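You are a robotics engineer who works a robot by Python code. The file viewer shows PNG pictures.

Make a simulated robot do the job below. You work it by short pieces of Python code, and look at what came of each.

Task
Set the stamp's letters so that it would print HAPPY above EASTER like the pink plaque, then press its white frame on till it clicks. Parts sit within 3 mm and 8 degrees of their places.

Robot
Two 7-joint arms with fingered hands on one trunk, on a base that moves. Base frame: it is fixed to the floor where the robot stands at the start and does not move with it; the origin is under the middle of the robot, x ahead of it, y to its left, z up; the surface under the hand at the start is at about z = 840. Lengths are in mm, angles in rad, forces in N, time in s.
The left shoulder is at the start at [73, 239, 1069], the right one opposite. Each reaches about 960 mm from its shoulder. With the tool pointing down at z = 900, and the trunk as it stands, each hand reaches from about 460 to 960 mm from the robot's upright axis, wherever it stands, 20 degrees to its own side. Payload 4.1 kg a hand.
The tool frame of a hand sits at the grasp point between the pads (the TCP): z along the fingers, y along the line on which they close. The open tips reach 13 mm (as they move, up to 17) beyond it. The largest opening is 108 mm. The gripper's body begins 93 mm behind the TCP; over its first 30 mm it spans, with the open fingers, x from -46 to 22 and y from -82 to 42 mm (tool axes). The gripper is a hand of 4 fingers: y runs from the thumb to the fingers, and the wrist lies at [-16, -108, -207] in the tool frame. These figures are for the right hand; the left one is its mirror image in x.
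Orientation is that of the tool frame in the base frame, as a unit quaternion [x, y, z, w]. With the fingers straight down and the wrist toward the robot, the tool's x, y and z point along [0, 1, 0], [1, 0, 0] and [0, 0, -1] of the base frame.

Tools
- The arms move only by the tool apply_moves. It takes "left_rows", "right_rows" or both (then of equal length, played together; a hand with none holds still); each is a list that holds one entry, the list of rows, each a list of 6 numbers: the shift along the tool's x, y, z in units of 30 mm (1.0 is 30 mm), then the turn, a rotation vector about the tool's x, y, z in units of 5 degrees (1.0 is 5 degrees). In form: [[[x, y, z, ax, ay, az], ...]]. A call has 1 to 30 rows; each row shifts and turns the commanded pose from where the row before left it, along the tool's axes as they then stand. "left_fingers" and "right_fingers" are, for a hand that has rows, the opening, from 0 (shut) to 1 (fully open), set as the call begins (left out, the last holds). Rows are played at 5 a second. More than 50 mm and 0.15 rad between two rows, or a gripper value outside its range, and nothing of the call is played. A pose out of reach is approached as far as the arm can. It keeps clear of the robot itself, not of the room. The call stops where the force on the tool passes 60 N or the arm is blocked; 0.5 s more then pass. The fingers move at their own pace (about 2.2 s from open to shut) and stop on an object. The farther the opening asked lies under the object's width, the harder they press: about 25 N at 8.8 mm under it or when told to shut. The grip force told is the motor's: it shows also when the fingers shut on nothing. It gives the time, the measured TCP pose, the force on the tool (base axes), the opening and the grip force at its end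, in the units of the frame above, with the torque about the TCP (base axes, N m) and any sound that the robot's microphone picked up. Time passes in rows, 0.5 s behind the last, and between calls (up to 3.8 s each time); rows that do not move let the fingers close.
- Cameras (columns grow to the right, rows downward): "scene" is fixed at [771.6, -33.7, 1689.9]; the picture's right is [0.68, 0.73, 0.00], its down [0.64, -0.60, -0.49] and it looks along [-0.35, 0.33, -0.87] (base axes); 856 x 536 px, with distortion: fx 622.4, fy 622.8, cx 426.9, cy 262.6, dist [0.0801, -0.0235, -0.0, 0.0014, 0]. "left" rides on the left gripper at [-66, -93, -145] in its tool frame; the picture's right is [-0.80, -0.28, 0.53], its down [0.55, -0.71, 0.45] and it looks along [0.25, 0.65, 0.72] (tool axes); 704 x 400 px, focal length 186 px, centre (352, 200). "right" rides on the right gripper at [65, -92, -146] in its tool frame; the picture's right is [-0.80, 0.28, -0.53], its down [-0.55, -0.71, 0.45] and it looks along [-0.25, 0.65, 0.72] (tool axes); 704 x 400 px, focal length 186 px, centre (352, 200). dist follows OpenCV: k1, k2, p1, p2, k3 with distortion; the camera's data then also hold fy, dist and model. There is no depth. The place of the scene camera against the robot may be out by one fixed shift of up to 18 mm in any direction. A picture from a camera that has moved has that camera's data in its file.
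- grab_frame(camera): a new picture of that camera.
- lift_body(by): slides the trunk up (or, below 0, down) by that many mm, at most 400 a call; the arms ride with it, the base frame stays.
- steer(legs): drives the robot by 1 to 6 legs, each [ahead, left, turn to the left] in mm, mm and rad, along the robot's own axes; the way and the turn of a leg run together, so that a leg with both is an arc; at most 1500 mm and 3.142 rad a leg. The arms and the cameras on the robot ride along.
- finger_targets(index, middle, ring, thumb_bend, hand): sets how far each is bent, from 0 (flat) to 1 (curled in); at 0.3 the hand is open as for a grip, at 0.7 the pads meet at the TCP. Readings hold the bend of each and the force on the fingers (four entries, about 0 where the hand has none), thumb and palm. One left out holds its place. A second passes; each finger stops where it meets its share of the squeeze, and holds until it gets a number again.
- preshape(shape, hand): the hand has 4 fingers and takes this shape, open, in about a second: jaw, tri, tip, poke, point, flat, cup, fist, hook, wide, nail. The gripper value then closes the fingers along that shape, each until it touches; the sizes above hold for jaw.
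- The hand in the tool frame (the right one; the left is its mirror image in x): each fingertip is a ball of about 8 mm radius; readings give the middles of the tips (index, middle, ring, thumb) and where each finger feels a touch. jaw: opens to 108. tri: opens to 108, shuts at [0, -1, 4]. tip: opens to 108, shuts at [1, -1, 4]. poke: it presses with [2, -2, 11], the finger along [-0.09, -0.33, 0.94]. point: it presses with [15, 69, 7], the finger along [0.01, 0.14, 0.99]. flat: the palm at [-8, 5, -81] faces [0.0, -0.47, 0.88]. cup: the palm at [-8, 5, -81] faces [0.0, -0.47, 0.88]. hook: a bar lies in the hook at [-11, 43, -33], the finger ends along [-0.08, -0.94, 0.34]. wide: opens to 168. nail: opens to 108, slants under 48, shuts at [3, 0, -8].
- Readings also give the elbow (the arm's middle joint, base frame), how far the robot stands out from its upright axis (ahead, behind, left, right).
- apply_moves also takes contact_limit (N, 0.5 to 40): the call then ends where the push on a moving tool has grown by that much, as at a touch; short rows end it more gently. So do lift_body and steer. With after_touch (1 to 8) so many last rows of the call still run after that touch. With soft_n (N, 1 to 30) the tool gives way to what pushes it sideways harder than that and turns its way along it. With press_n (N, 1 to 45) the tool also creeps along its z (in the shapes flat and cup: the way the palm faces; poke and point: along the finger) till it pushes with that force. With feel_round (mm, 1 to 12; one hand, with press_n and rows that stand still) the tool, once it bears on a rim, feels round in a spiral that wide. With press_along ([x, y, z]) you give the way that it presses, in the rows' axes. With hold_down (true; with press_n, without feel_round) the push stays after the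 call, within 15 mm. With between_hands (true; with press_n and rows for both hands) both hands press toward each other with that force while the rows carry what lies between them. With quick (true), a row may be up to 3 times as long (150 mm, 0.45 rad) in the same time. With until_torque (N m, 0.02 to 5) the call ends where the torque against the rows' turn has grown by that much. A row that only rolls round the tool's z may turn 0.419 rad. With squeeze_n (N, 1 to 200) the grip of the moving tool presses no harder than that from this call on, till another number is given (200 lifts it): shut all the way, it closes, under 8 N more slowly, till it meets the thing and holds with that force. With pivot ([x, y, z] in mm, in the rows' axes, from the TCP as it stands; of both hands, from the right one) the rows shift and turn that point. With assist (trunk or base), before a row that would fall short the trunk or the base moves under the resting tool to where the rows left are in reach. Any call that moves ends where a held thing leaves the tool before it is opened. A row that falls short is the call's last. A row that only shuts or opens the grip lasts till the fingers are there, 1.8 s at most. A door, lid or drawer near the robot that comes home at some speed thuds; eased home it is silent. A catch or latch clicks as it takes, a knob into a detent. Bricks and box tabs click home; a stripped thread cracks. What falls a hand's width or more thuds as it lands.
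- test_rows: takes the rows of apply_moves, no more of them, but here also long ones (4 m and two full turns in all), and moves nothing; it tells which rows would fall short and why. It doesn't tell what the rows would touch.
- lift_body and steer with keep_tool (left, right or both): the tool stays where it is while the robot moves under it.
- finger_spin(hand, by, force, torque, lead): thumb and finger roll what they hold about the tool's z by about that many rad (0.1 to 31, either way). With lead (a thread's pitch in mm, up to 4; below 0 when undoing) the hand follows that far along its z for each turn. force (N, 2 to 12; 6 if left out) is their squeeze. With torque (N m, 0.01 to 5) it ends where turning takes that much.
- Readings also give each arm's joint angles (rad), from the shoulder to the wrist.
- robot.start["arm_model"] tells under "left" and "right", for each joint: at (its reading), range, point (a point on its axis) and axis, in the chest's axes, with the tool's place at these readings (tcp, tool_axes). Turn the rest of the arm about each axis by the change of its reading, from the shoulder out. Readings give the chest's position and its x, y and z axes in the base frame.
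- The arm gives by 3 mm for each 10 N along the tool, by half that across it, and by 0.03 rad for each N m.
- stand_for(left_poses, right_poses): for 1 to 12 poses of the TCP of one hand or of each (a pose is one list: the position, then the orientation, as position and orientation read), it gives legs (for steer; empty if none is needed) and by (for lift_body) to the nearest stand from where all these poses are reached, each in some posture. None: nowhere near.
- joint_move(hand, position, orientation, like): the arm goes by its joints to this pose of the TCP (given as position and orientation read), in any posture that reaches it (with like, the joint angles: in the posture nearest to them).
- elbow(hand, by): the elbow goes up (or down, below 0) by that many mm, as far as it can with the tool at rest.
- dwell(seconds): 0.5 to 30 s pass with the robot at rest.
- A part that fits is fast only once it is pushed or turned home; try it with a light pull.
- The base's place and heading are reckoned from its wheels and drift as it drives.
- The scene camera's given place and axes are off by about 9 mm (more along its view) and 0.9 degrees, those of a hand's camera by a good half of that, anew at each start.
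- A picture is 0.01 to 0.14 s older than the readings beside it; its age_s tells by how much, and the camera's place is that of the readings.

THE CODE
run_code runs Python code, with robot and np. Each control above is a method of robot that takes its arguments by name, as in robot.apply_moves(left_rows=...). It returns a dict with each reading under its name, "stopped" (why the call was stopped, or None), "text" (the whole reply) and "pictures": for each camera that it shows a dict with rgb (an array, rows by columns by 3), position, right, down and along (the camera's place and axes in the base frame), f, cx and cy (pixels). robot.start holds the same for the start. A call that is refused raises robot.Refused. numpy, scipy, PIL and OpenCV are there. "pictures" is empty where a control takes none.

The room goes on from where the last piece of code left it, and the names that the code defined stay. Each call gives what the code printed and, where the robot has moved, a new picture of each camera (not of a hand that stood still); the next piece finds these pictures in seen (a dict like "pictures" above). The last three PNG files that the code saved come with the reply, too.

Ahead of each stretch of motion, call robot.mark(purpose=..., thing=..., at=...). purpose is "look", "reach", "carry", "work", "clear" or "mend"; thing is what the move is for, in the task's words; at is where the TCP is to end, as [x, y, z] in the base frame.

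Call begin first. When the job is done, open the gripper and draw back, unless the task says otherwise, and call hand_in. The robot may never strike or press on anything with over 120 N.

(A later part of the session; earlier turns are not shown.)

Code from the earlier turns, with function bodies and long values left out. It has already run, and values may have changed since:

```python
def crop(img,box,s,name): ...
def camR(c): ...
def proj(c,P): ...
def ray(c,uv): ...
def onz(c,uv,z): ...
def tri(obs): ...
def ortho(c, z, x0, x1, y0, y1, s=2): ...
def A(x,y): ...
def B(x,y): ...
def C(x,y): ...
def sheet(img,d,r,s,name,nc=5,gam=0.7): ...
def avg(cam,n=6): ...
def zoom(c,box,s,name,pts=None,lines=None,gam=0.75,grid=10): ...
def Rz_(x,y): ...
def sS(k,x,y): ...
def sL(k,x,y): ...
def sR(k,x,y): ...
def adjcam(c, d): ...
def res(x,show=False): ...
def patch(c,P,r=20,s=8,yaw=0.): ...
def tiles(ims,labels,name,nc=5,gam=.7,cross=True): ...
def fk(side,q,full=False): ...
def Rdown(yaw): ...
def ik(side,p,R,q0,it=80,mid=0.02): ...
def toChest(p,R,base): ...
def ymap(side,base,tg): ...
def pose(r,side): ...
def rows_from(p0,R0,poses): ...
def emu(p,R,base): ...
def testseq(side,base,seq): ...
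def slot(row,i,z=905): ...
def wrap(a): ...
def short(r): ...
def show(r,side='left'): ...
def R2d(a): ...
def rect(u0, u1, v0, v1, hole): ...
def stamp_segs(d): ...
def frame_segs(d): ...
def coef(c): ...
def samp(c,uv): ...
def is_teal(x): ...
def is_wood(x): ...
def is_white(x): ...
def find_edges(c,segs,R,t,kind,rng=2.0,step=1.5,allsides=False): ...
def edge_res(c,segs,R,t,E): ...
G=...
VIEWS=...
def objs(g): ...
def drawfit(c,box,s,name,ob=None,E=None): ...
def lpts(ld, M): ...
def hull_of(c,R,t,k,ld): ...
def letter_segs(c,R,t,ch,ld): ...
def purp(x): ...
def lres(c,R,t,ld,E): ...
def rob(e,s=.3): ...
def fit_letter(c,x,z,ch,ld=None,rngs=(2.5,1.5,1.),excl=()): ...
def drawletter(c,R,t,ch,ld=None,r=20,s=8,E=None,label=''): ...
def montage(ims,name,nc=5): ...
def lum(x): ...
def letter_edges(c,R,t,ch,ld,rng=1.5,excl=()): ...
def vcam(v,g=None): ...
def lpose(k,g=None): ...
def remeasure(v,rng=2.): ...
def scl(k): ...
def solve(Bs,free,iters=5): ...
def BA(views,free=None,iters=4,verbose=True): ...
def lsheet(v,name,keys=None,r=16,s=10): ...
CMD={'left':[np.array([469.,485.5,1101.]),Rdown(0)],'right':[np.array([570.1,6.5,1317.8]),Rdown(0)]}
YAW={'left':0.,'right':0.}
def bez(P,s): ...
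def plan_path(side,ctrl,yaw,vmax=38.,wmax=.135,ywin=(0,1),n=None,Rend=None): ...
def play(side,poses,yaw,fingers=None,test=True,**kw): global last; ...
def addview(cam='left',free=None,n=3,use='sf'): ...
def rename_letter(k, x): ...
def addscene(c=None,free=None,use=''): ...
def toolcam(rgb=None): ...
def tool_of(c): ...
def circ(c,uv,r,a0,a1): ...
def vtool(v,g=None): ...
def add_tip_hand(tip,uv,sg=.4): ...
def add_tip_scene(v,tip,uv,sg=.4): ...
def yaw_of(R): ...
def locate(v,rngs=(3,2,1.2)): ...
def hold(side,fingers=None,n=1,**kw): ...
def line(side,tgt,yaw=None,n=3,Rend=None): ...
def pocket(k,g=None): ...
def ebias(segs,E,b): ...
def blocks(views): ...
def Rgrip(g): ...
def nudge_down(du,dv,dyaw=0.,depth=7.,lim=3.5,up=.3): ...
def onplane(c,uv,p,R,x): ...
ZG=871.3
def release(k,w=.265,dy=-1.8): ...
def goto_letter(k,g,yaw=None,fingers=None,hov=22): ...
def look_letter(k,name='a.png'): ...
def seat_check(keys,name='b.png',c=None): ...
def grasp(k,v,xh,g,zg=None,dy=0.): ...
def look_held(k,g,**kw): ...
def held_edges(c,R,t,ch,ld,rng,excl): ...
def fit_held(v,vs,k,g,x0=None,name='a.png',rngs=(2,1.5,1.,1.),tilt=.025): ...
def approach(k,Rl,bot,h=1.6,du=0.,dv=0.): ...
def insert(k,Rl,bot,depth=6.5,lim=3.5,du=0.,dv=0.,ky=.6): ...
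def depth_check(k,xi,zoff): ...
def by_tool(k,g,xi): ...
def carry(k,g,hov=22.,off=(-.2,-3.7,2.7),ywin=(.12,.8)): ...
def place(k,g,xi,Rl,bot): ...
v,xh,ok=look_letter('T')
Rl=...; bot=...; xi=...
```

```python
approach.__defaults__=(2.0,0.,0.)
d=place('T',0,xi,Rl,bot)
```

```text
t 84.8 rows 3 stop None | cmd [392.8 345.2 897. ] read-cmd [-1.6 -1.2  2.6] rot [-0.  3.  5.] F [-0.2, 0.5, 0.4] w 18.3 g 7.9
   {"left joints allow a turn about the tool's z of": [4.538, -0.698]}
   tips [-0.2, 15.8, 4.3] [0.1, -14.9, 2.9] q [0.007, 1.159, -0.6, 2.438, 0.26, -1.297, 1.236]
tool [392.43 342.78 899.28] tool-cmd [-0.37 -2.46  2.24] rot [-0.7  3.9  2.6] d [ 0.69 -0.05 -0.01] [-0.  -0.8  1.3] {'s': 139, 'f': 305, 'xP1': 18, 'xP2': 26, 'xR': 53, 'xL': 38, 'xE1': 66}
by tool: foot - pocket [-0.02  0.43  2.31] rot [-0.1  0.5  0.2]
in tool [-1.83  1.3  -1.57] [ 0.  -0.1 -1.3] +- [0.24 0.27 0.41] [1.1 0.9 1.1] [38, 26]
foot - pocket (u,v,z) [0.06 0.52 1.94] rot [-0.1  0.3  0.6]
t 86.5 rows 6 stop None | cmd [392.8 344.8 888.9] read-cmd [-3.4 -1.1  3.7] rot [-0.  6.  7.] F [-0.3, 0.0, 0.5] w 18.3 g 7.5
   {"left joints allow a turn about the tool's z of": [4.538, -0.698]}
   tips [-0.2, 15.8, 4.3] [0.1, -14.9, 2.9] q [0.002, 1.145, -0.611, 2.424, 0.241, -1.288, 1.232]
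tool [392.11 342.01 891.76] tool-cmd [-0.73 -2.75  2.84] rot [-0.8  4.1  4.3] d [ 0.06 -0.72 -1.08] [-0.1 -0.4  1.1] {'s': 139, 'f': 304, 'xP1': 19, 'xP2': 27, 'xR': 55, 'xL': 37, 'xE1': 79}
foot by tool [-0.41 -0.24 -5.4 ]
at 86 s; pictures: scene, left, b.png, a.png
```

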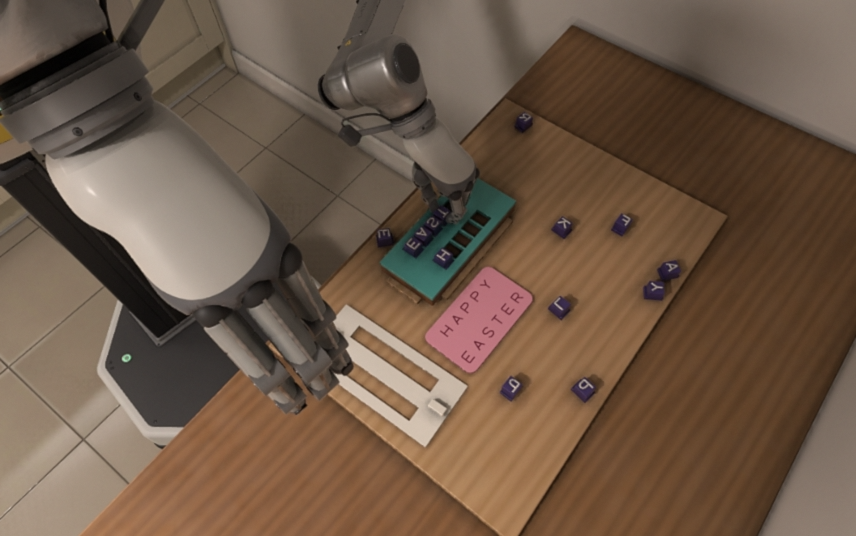

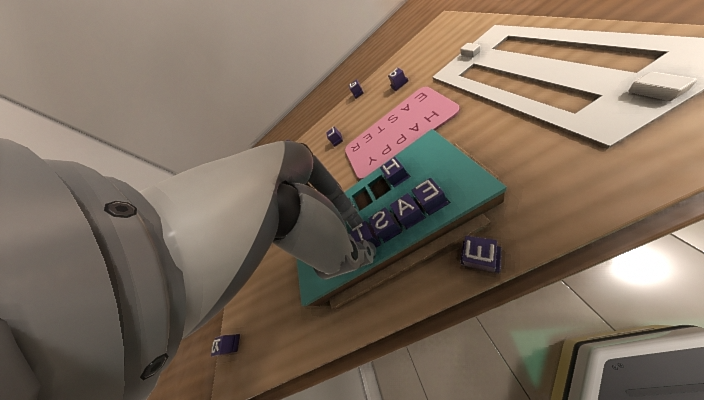

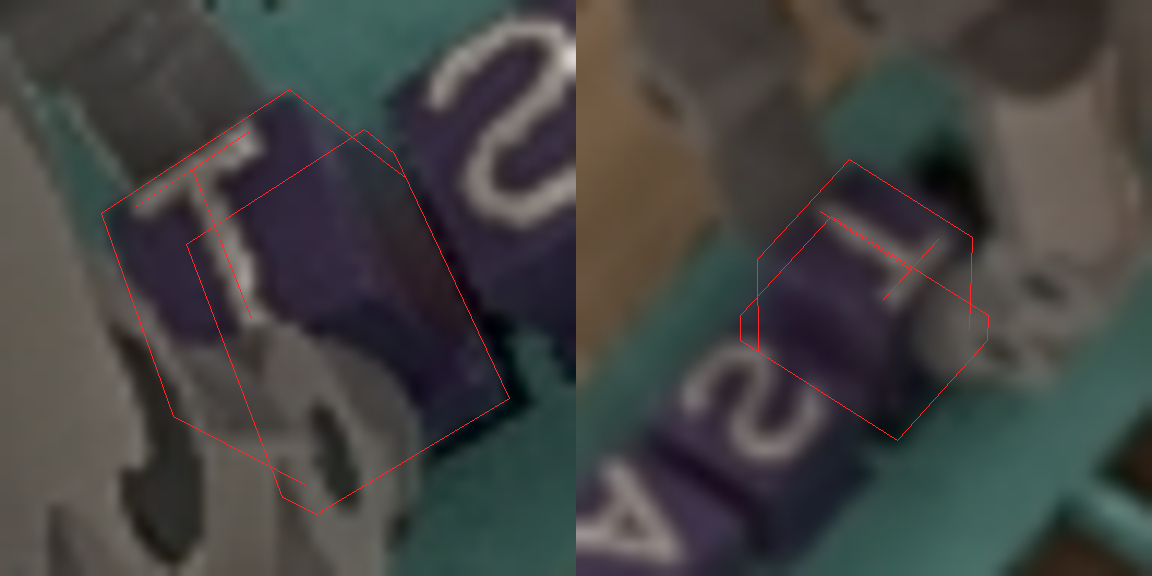

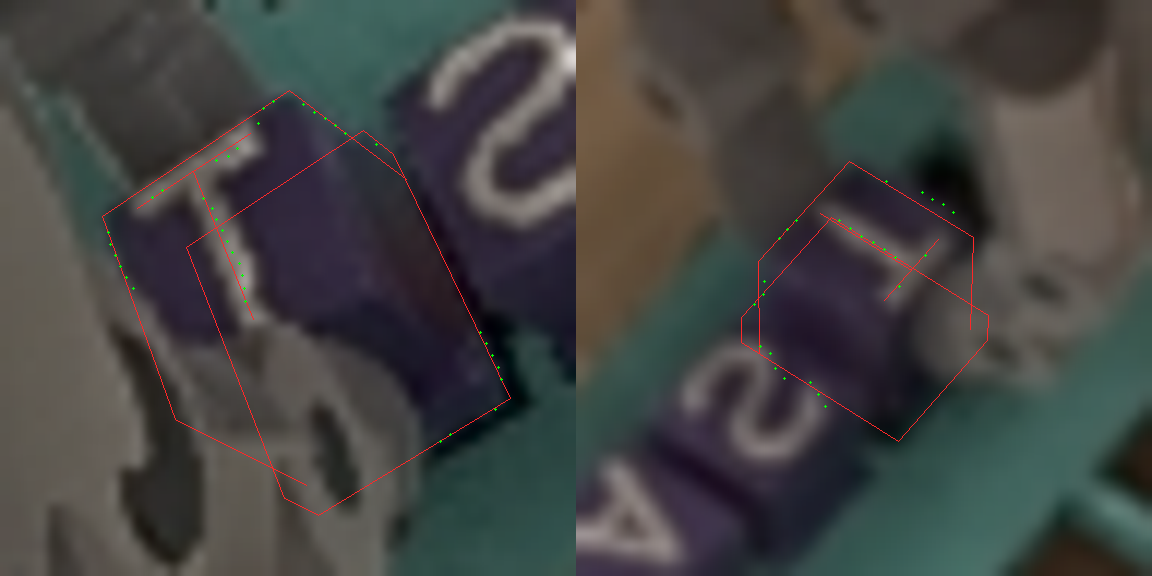

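```python
r=release('T',w=.255,dy=0.8)
OFF=np.array([-.5,-2.,2.])
r=goto_letter('E1',0)
v,xh,ok=look_letter('E1'); print(ok)
seat_check(['H','E2','A2','S','T'])
```

```text
t 88.2 rows 2 stop None | cmd [393.6 344.9 888.9] read-cmd [-4.1 -1.2  3.8] rot [-0.  6.  7.] F [0.0, 0.2, 0.3] w 28.4 g 0.0
   {"left joints allow a turn about the tool's z of": [4.538, -0.698]}
   tips [-0.1, 21.0, 4.7] [1.2, -22.1, 2.9] q [0.002, 1.145, -0.611, 2.423, 0.241, -1.288, 1.232]
t 92.8 rows 21 stop None | cmd [350.7 260.  891.3] read-cmd [-3.3 -0.3  3.4] rot [-1.  4.  5.] F [-0.2, -0.1, 0.4] w 28.4 g 0.0
   {"left joints allow a turn about the tool's z of": [2.618, -1.571]}
   tips [-0.1, 21.0, 4.7] [1.2, -22.1, 2.9] q [0.644, 1.255, -0.916, 2.201, 1.848, -1.21, -1.26]
tool [350.63 257.76 893.91] tool-cmd [-0.07 -2.25  2.61] rot [-3.4  2.1  3.7] d [-1.24  1.03  0.65] [-0.1 -1.8  1.8] {'s': 137, 'f': 200, 'xE1': 39}
E1 shift [0.33 0.1  0.02] 39 0.23 in tool [-0.28 -0.31 20.61]
True
 seat H [-0.02  0.03  0.88] [-0.1  0.1 -0.7] 34
 seat E2 [0.28 0.26 0.12] [-0.1  0.1 -0.1] 23
 seat A2 [0.09 0.11 0.58] [ 0.2 -0.2  1.1] 25
 seat S [ 0.46  0.36 -0.11] [ 0.  -0.   0.3] 21
 seat T [0.41 0.34 0.66] [ 0.3 -0.2 -0.2] 28
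at 93 s; pictures: scene, left, a.png, b.png
```

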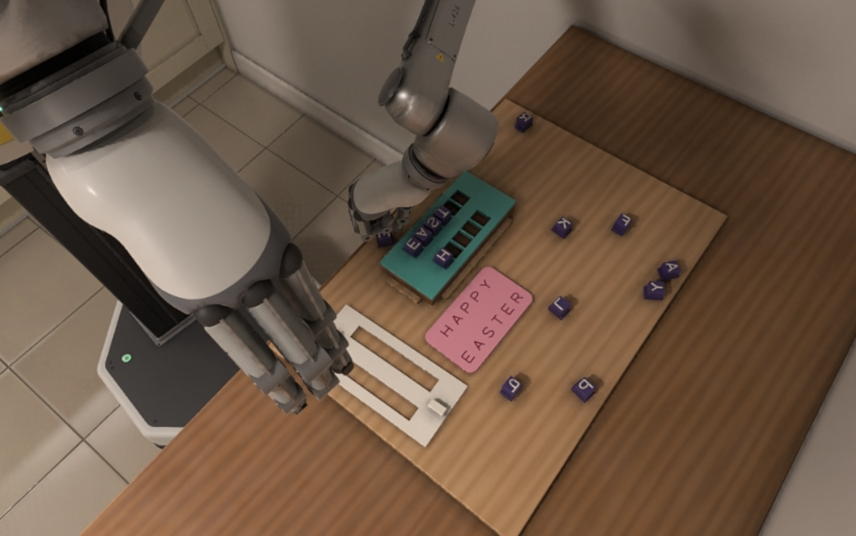

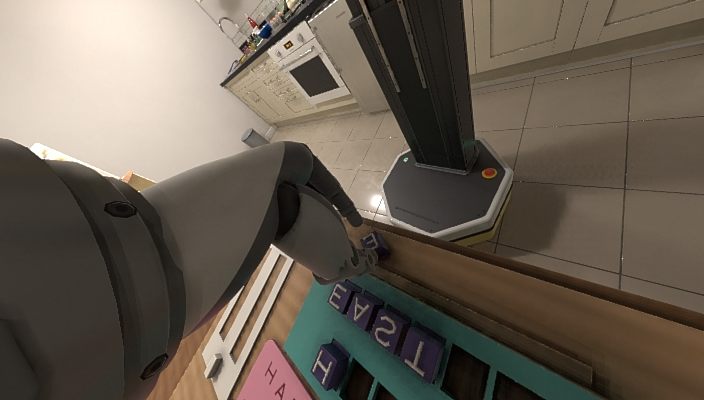

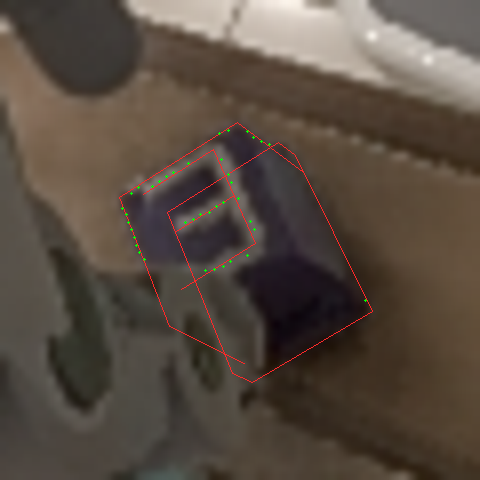

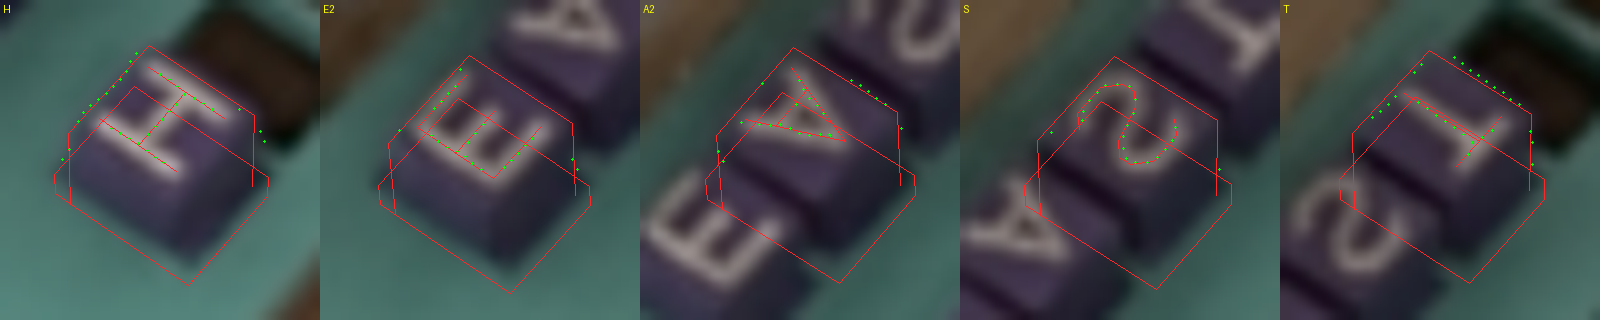

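```python
def grasp(k,v,xh,g,zg=None,dy=0.,dx=-.8):
    p,R=vtool(v); p0,R0=CMD['left']; zg=ZG if zg is None else zg
    xl=G['x'+k] if np.linalg.norm((xh-G['x'+k])[:2])>2.5 else (xh+G['x'+k])/2
    dyaw=np.radians(wrap(np.degrees(xl[2]+np.radians(g)-yaw_of(R))))
    e=np.r_[xh[:2],zg]-R@[dx,dy,0]-p; R1=R2d(dyaw)@R0
    ps=[(p0+e*[.8,.8,.3],R2d(dyaw*.8)@R0),(p0+e*[1,1,.75],R1),(p0+e,R1)]
    r=play('left',ps,YAW['left']+dyaw,contact_limit=5)
    if r['stopped']: return False
    r=hold('left',0.,squeeze_n=8); print(r['left_finger forces'])
    return 10<r['left_gripper_width']<21.5 and r['left_grip_force']>5 and r['left_finger forces'][0]>2
if grasp('E1',v,xh,0,dx=-.2):
    r=carry('E1',0,off=(-.4,-2.7,2.1),ywin=(.12,.88)); xi,Rl,bot=look_held('E1',0)
```

```text
t 94.3 rows 3 stop None | cmd [350.8 260.2 868.7] read-cmd [-3.2 -1.2  2.9] rot [-3.  5.  5.] F [0.6, 0.3, -0.6] w 28.4 g 0.0
   {"left joints allow a turn about the tool's z of": [2.967, -3.316]}
   tips [-0.1, 21.0, 4.7] [1.2, -22.1, 2.9] q [0.616, 1.225, -0.939, 2.171, 1.806, -1.192, -1.274]
t 95.4 rows 1 stop None | cmd [350.8 260.2 868.7] read-cmd [-2.8 -0.9  2.9] rot [-3.  5.  5.] F [0.3, -0.6, 0.1] w 18.0 g 8.1
   {"left joints allow a turn about the tool's z of": [2.967, -3.316]}
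   tips [-0.2, 15.2, 4.4] [0.3, -16.1, 3.0] q [0.618, 1.225, -0.939, 2.169, 1.806, -1.192, -1.276]
[5.4, 0.1, 0.1, 0.0, 5.5, 0.0]
t 100.1 rows 21 stop None | cmd [391.8 367.3 915.9] read-cmd [-2.5 -2.   4.8] rot [-6. -0.  4.] F [0.6, -0.1, -0.7] w 17.3 g 8.1
   {"left joints allow a turn about the tool's z of": [0.873, -1.396]}
   tips [-0.6, 16.0, 4.3] [0.3, -16.1, 3.0] q [0.037, 1.354, -0.634, 2.47, 0.318, -1.197, 1.368]
tool [390.88 363.96 919.4 ] tool-cmd [-0.92 -3.35  3.52] rot [-5.4 -0.3  1.8] d [ 0.28  0.39 -1.  ] [-0.1 -0.6 -0.2] {'s': 167, 'f': 297, 'xP1': 17, 'xP2': 25, 'xR': 44, 'xL': 35}
in tool [-0.83  0.82 -1.9 ] [ 0.9  0.4 -0.5] +- [0.23 0.21 0.35] [1.  0.7 1. ] [62, 39]
foot - pocket (u,v,z) [ 0.87 -1.05 22.4 ] rot [0.1 0.9 0.6]
at 100 s; pictures: scene, left, a.png
```

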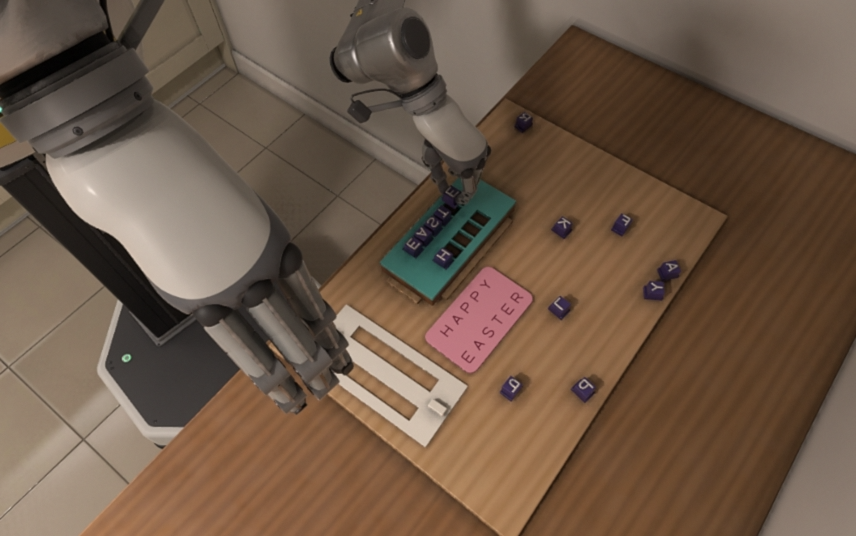

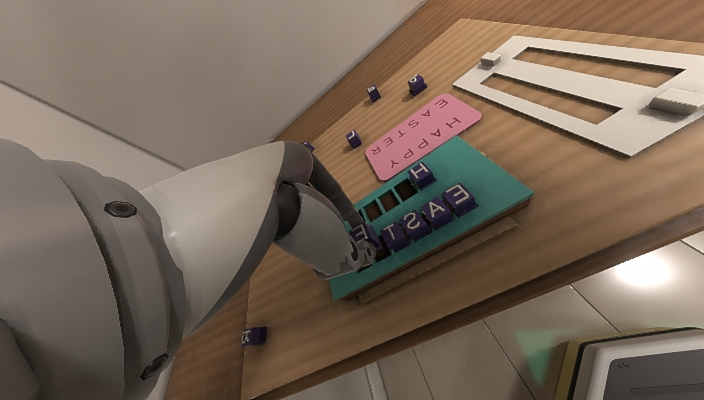

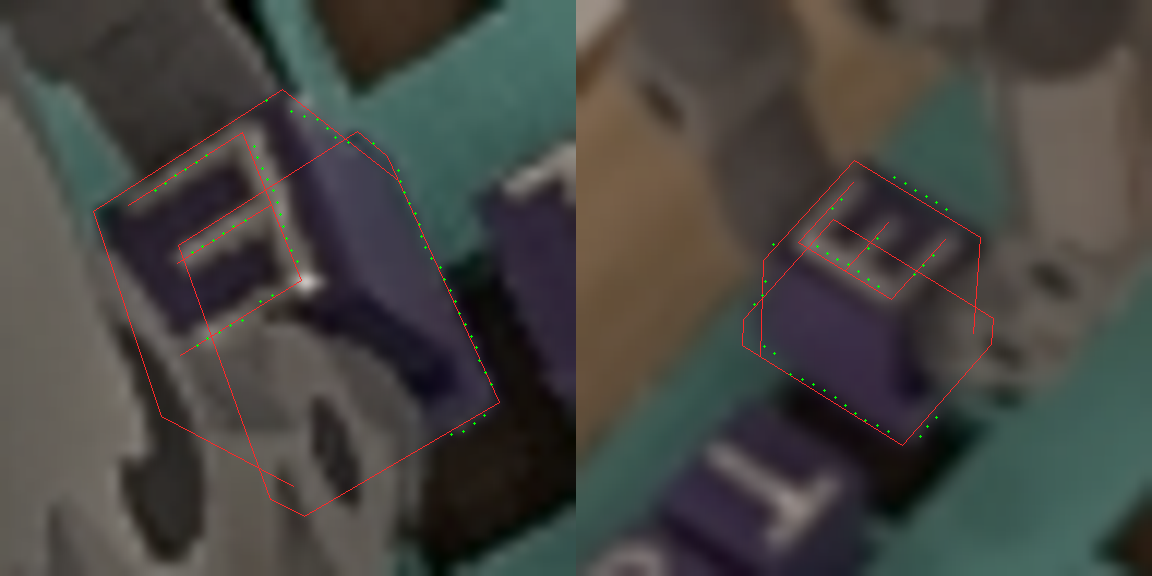

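```python
d=place('E1',0,xi,Rl,bot)
```

```text
t 101.2 rows 3 stop None | cmd [390.8 368.2 895.5] read-cmd [-2.2 -2.3  3.6] rot [-5.  4.  1.] F [0.3, -0.8, 1.3] w 17.3 g 8.2
   {"left joints allow a turn about the tool's z of": [0.873, -0.873]}
   tips [-0.6, 16.0, 4.3] [0.3, -16.1, 3.0] q [0.012, 1.319, -0.656, 2.429, 0.269, -1.164, 1.349]
tool [389.45 365.2  898.15] tool-cmd [-1.33 -3.02  2.68] rot [-6.1  2.4 -0.7] d [ 0.19 -0.28 -0.97] [-0.3 -1.   0.2] {'s': 124, 'f': 302, 'xP1': 19, 'xP2': 30, 'xR': 43, 'xL': 36}
by tool: foot - pocket [-0.42  0.37  1.15] rot [ 0.1  1.1 -0. ]
in tool [-0.93  0.85 -1.96] [ 0.1  0.7 -0.3] +- [0.21 0.22 0.36] [0.9 0.8 1.3] [47, 19]
foot - pocket (u,v,z) [-0.11  0.38  1.21] rot [ 0.4  0.3 -0.2]
t 102.9 rows 6 stop None | cmd [391.1 367.9 888.3] read-cmd [-2.  -1.9  2.7] rot [-5.  4.  0.] F [-0.7, 0.4, 0.5] w 16.9 g 7.9
   {"left joints allow a turn about the tool's z of": [0.873, -0.873]}
   tips [-1.3, 15.0, 4.2] [0.3, -16.1, 3.0] q [0.01, 1.304, -0.665, 2.414, 0.255, -1.159, 1.346]
tool [389.97 364.57 891.47] tool-cmd [-1.13 -3.32  3.17] rot [-5.9  0.8 -0.5] d [-0.38 -0.48  0.3 ] [-0.1  0.5  1.3] {'s': 152, 'f': 297, 'xP1': 20, 'xP2': 29, 'xR': 51, 'xL': 37, 'xY': 16}
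foot by tool [ 0.19 -0.33 -5.5 ]
at 103 s; pictures: scene, left, b.png, a.png
```

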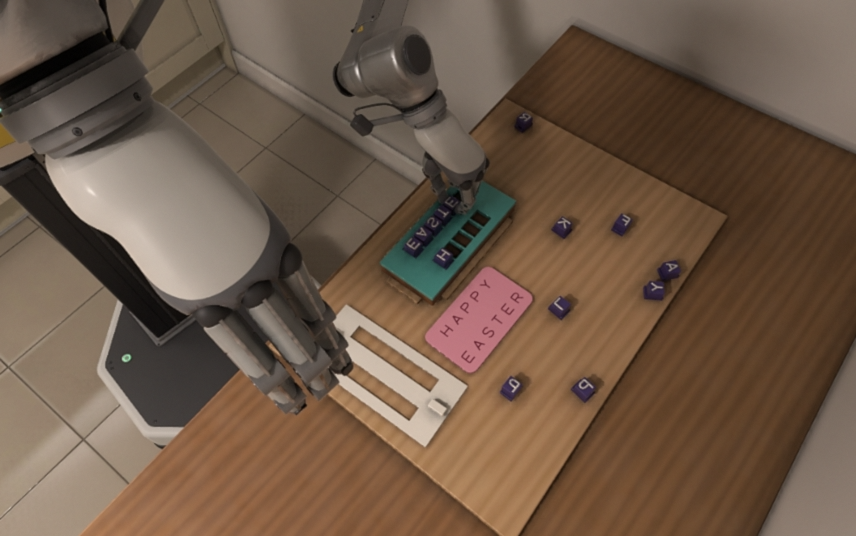

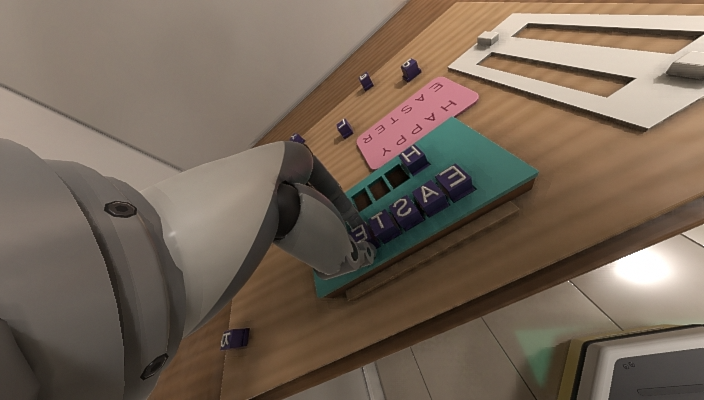

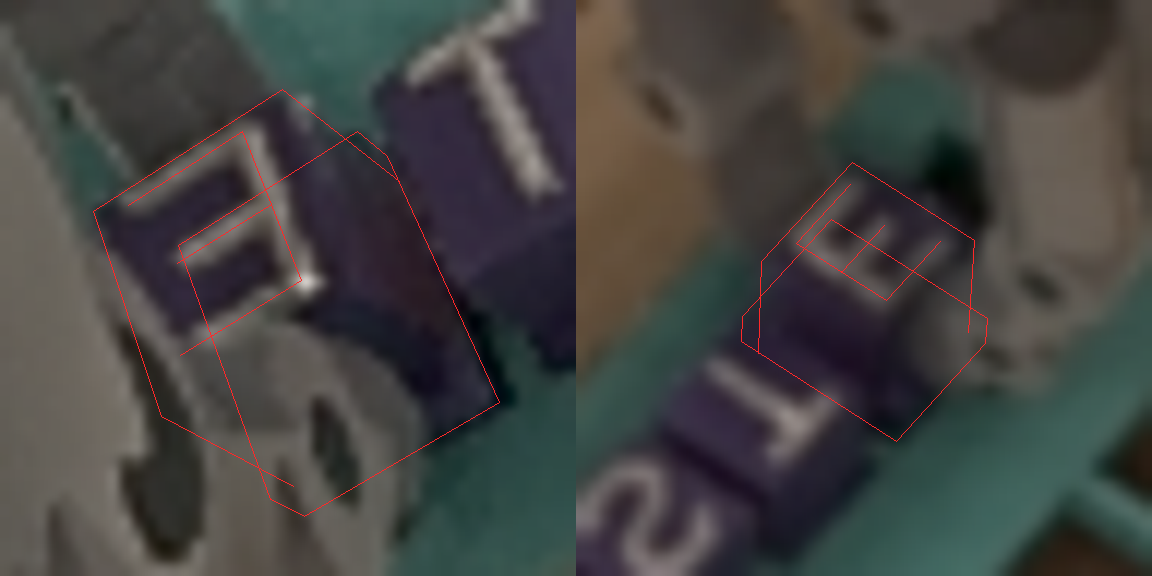

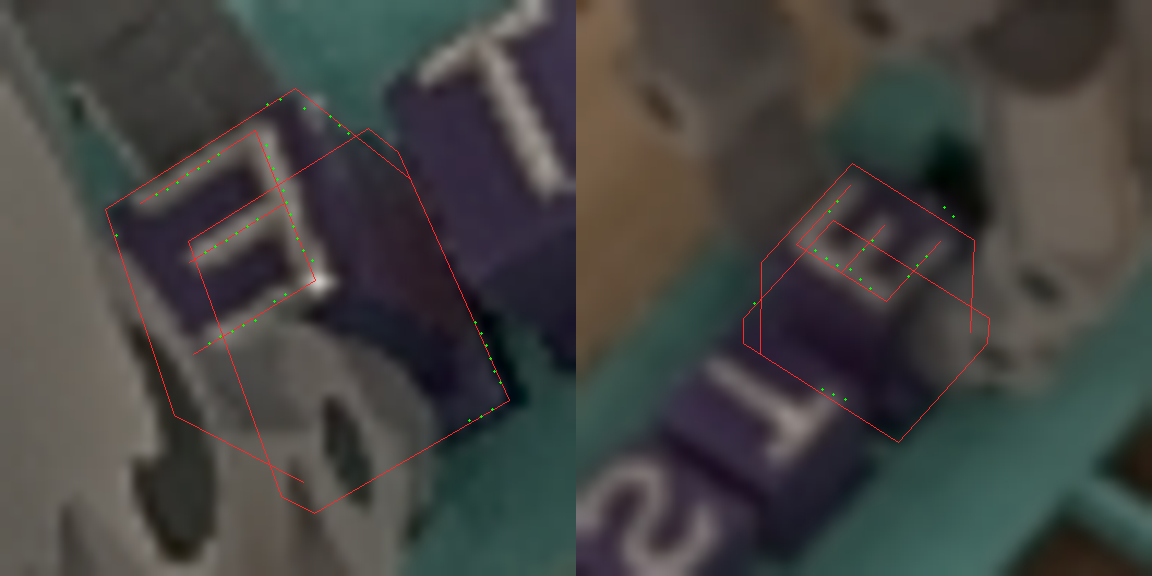

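```python
r=release('E1',w=.255,dy=0.4)
OFF=np.array([-1.2,-2.,2.])
r=goto_letter('R',0)
v,xh,ok=look_letter('R'); print(ok)
seat_check(['H','E2','A2','S','T','E1'])
```

```text
t 104.6 rows 2 stop None | cmd [391.5 367.9 888.3] read-cmd [-2.1 -1.7  2.7] rot [-5.  4.  0.] F [-1.3, 0.2, 2.6] w 27.6 g 0.0
   {"left joints allow a turn about the tool's z of": [0.873, -0.873]}
   tips [-0.3, 21.6, 4.0] [1.1, -20.9, 2.4] q [0.012, 1.304, -0.663, 2.412, 0.258, -1.157, 1.344]
t 108.1 rows 15 stop None | cmd [345.5 589.5 891.3] read-cmd [0.5 0.9 3.4] rot [-2.  8.  2.] F [0.2, 0.8, 0.2] w 27.6 g 0.1
   {"left joints allow a turn about the tool's z of": [6.283, -0.873]}
   tips [0.1, 20.6, 5.4] [0.3, -22.4, 2.8] q [-0.112, 1.288, -0.34, 2.155, 0.565, -1.763, 2.197]
tool [345.59 587.07 892.27] tool-cmd [ 0.05 -2.46  0.97] rot [-1.9  7.1  1.3] d [ 0.23  0.13 -0.08] [-0.1  0.1 -0. ] {'s': 0, 'f': 0, 'xR': 42}
R shift [ 0.01  0.08 -0.02] 39 0.13 in tool [ 1.11  0.56 18.97]
True
 seat H [-0.01  0.04  0.9 ] [-0.   0.1 -0.6] 34
 seat E2 [0.33 0.31 0.25] [ 0.1  0.  -0.3] 26
 seat A2 [0.07 0.08 0.46] [ 0.2 -0.2  1. ] 29
 seat S [ 0.46  0.36 -0.08] [ 0.  -0.1  0.4] 25
 seat T [0.44 0.34 0.18] [ 0.2 -0.3 -0.6] 27
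 seat E1 [0.39 0.29 0.14] [0.1 0.1 0.1] 27
at 108 s; pictures: scene, left, a.png, b.png
```

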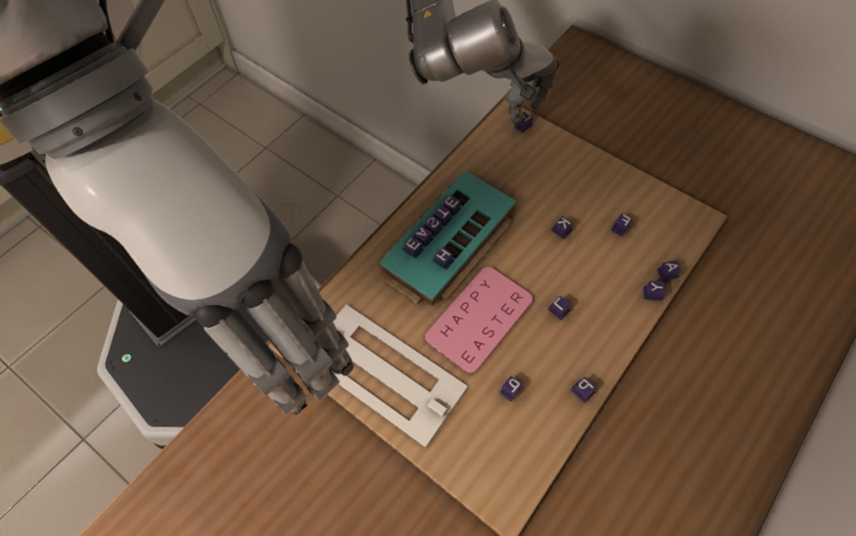

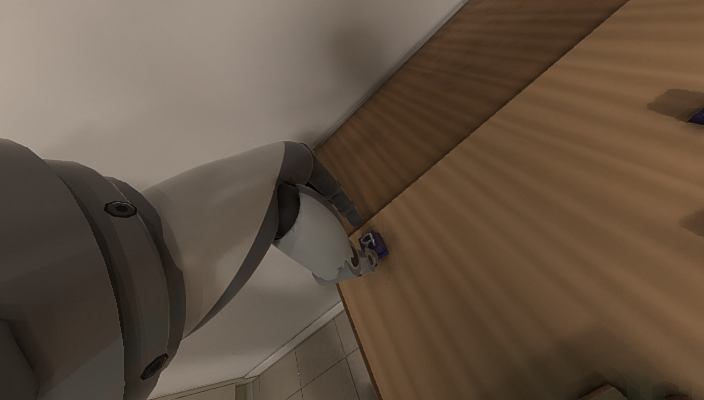

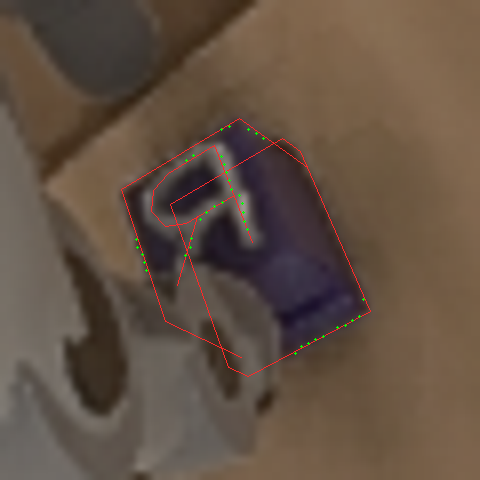

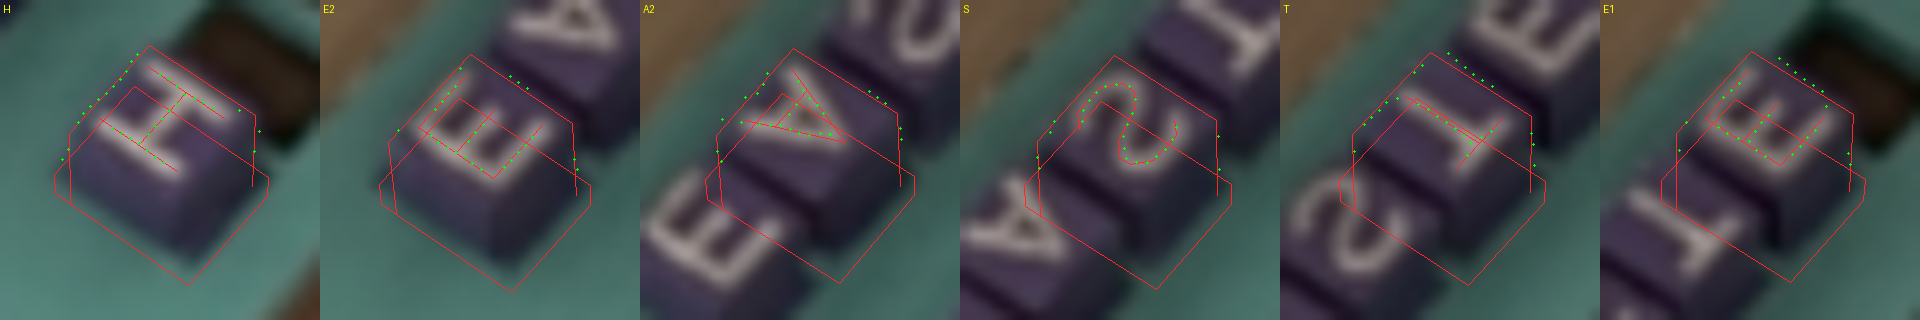

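```python
def release(k,w=.255,dy=0.):
    p0,R0=CMD['left']; robot.mark(purpose='clear',thing='letter '+k[0],at=[float(a) for a in p0+OFF])
    return play('left',[(p0+R0@[0,dy/2,0],R0),(p0+R0@[0,dy,-1.],R0)],YAW['left'],fingers=w,test=False)
if grasp('R',v,xh,0,dx=-.2):
    r=carry('R',0,off=(-.8,-3.1,2.7)); xi,Rl,bot=look_held('R',0)
```

```text
t 109.3 rows 3 stop None | cmd [344.1 590.1 870.3] read-cmd [-2.1 -1.5  2.1] rot [4. 2. 3.] F [0.7, 0.3, -0.3] w 27.6 g 0.1
   {"left joints allow a turn about the tool's z of": [6.283, -0.873]}
   tips [0.1, 20.6, 5.4] [0.3, -22.4, 2.8] q [-0.117, 1.278, -0.382, 2.136, 0.524, -1.726, 2.211]
t 110.8 rows 1 stop None | cmd [344.1 590.1 870.3] read-cmd [-2.  -1.4  1.7] rot [4. 4. 3.] F [0.1, 0.2, 0.3] w 15.2 g 8.1
   {"left joints allow a turn about the tool's z of": [6.283, -0.873]}
   tips [-0.6, 12.4, 3.3] [0.3, -18.3, 2.8] q [-0.117, 1.278, -0.382, 2.135, 0.522, -1.724, 2.211]
[7.9, 0.0, 0.1, 0.0, 7.9, 0.0]
t 114.2 rows 15 stop None | cmd [388.8 391.3 915.3] read-cmd [-1.9 -1.   1.4] rot [-3. -0. -0.] F [-0.1, -0.6, 0.0] w 15.5 g 7.8
   {"left joints allow a turn about the tool's z of": [0.873, -0.873]}
   tips [-1.2, 14.0, 5.3] [-0.4, -16.9, 2.8] q [-0.051, 1.395, -0.559, 2.436, 0.328, -1.11, 1.344]
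tool [388.48 388.54 916.49] tool-cmd [-0.29 -2.77  1.22] rot [-2.3 -2.9  0.1] d [-0.95 -0.3  -0.56] [-0.  -0.3 -0.9] {'s': 176, 'f': 275, 'xP1': 18, 'xP2': 27, 'xL': 35, 'xY': 20}
in tool [-2.01 -0.47 -2.11] [1.2 0.2 0.7] +- [0.26 0.31 0.48] [1.2 0.7 1. ] [54, 33]
foot - pocket (u,v,z) [ 0.69 -1.44 19.7 ] rot [ 0.   1.1 -0.7]
at 114 s; pictures: scene, left, a.png
```

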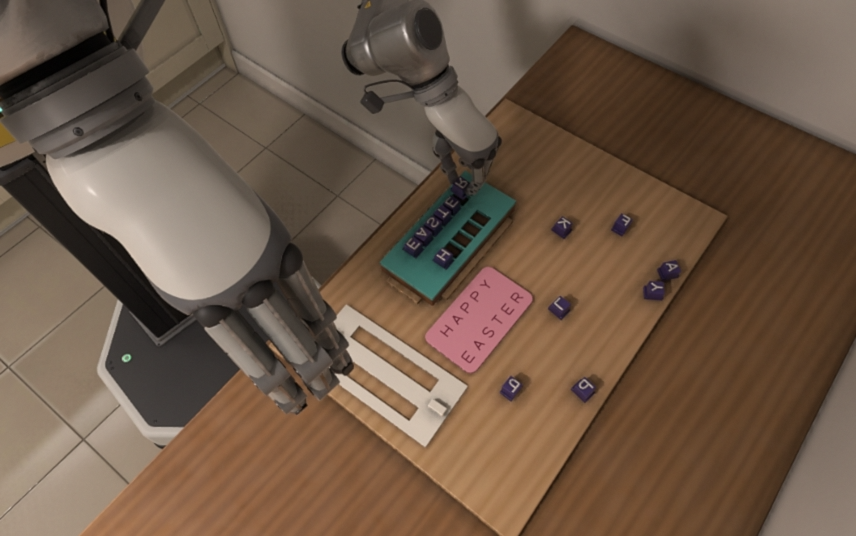

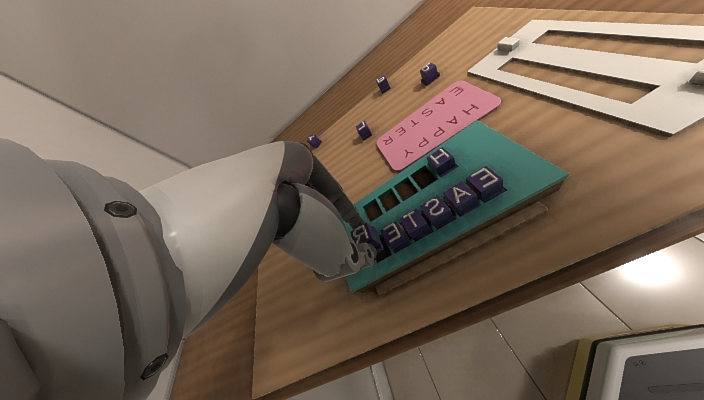

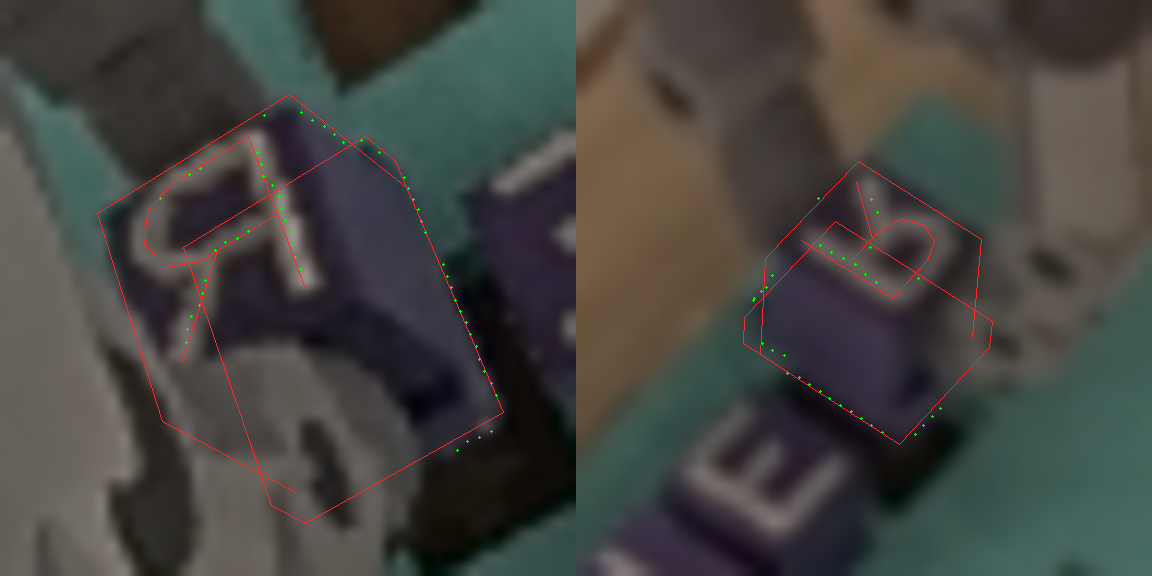

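```python
def place(k,g,xi,Rl,bot):
    r=approach(k,Rl,bot)
    v,Rl,bot=by_tool(k,g,xi)
    xi2,Rl2,bot2=fit_held(VIEWS[-2],VIEWS[-1],k,g,x0=xi,rngs=(1.2,1,1))
    if np.linalg.norm((bot2-bot)[:2])>1.0: print('fits disagree'); return None
    bot=(bot+bot2)/2
    zoff=vtool(v)[0][2]-CMD['left'][0][2]
    r=insert(k,Rl,bot,depth=5.4)
    v,d=depth_check(k,(xi+xi2)/2,zoff)
    return d
d=place('R',0,xi,Rl,bot)
```

```text
t 115.0 rows 2 stop None | cmd [387.9 392.6 897.6] read-cmd [-3.3 -1.6  2.6] rot [-1. -2. -1.] F [0.3, -0.4, -0.2] w 15.5 g 8.5
   {"left joints allow a turn about the tool's z of": [0.873, -0.873]}
   tips [-1.2, 14.0, 5.3] [-0.4, -16.9, 2.8] q [-0.066, 1.356, -0.579, 2.407, 0.284, -1.103, 1.34]
tool [386.53 389.73 898.95] tool-cmd [-1.35 -2.91  1.38] rot [-3.3 -2.2 -0.4] d [ 0.81  0.19 -0.5 ] [-0.6  0.2 -0.6] {'s': 160, 'f': 218, 'xP1': 22, 'xP2': 28, 'xL': 37, 'xY': 22}
by tool: foot - pocket [-1.07 -0.01  2.16] rot [-0.   1.1 -0.2]
in tool [-1.92 -0.35 -1.88] [0.8 0.5 0.5] +- [0.26 0.28 0.45] [1.3 1.  1.5] [33, 22]
foot - pocket (u,v,z) [-0.79  0.21  1.94] rot [ 0.3  0.7 -0. ]
t 116.6 rows 6 stop None | cmd [388.8 392.7 890.1] read-cmd [-1.5 -1.5  3.8] rot [-3. -0. -3.] F [-0.7, -1.2, 0.2] w 15.5 g 7.8
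   {"left joints allow a turn about the tool's z of": [0.873, -1.571]}
   tips [-1.2, 14.0, 5.3] [-0.4, -16.9, 2.8] q [-0.065, 1.34, -0.586, 2.391, 0.276, -1.096, 1.335]
tool [388.09 390.11 892.96] tool-cmd [-0.72 -2.57  2.83] rot [-4.4 -1.4 -1.8] d [ 0.6   0.14 -0.94] [ 0.4 -0.3 -0.6] {'s': 166, 'f': 212, 'xP1': 21, 'xP2': 29, 'xL': 36, 'xY': 23}
foot by tool [ 0.66  0.23 -3.94]
at 117 s; pictures: scene, left, b.png, a.png
```

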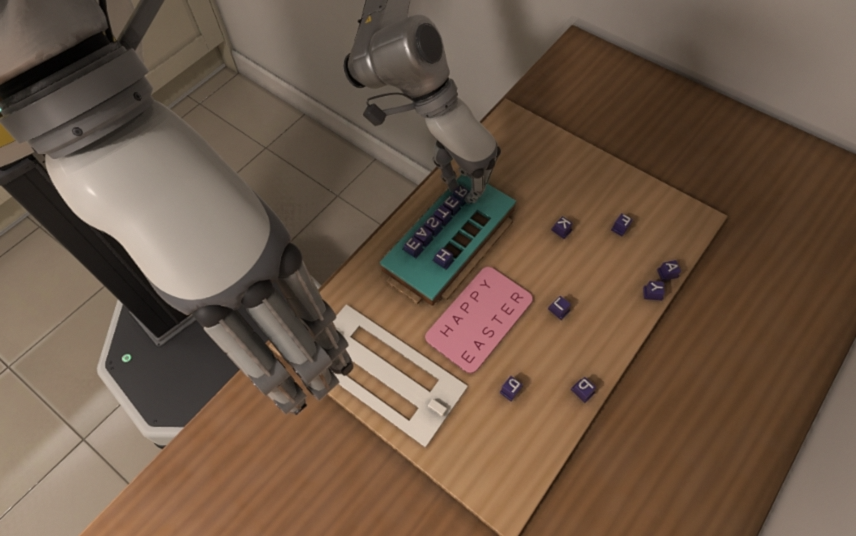

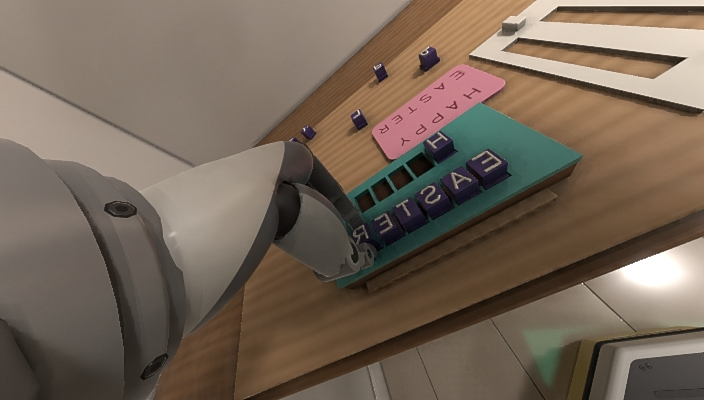

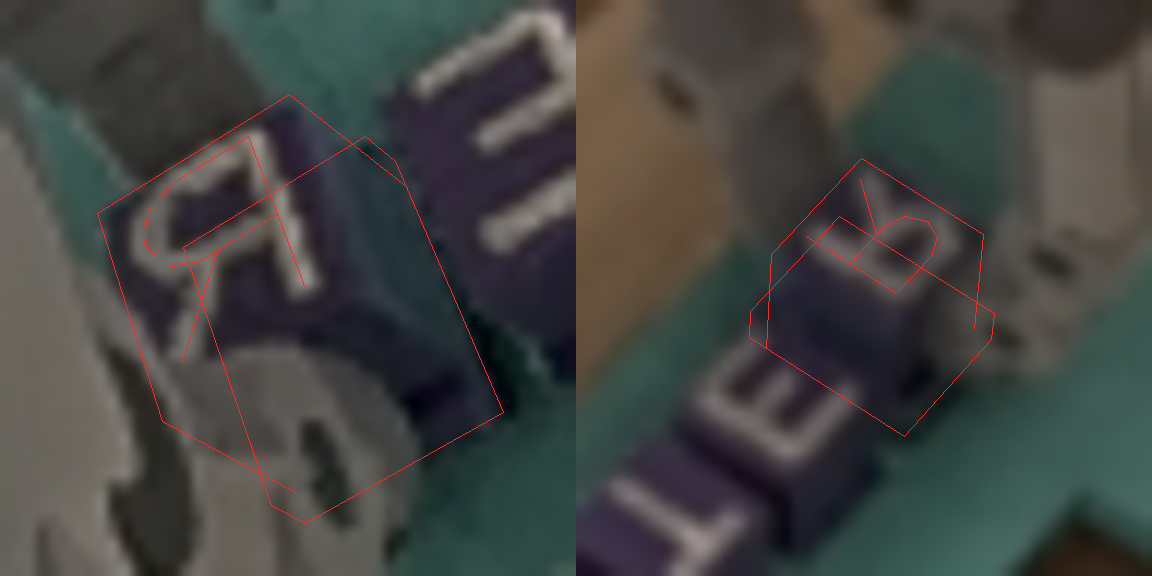

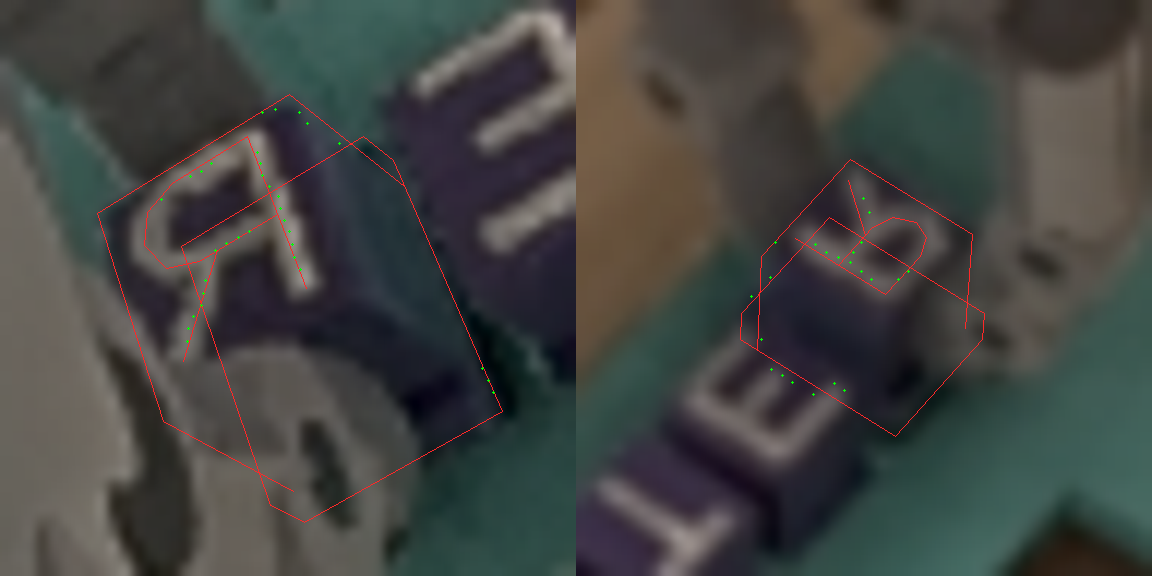

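```python
r=release('R',w=.255,dy=-.5)
OFF=np.array([0.,-2.,1.2])
r=goto_letter('P2',-90)
v,xh,ok=look_letter('P2'); print(ok)
seat_check(['E1','R'])
```

```text
t 118.3 rows 2 stop None | cmd [388.3 392.6 891.1] read-cmd [-2.6  0.3  3.9] rot [-3. -0. -3.] F [1.3, 0.2, -1.1] w 26.5 g 0.0
   {"left joints allow a turn about the tool's z of": [0.873, -1.571]}
   tips [-0.7, 22.0, 4.6] [1.4, -22.1, 2.7] q [-0.068, 1.344, -0.583, 2.395, 0.274, -1.096, 1.335]
t 122.5 rows 15 stop None | cmd [718.9 292.6 892.1] read-cmd [-1.8 -1.2  1.7] rot [ 2.  4. -5.] F [-0.7, 0.6, 0.8] w 26.4 g 0.0
   {"left joints allow a turn about the tool's z of": [2.967, -0.175]}
   tips [-0.7, 22.0, 4.6] [1.4, -22.1, 2.7] q [1.038, 0.365, -0.838, 0.866, 0.412, -1.819, 2.039]
tool [719.22 290.65 892.6 ] tool-cmd [ 0.33 -1.99  0.5 ] rot [ 0.2  3.8 -4.7] d [ 0.86  0.13 -1.75] [-0.5  0.7 -0.1] {'s': 6, 'f': 0, 'xP1': 96, 'xP2': 30}
P2 shift [-0.18 -0.13  0.  ] 28 0.06 in tool [ 0.43 -0.16 19.3 ]
False
 seat E1 [0. 0. 0.] [0. 0. 0.] 0
 seat R [0. 0. 0.] [0. 0. 0.] 0
at 122 s; pictures: scene, left, a.png, b.png
```

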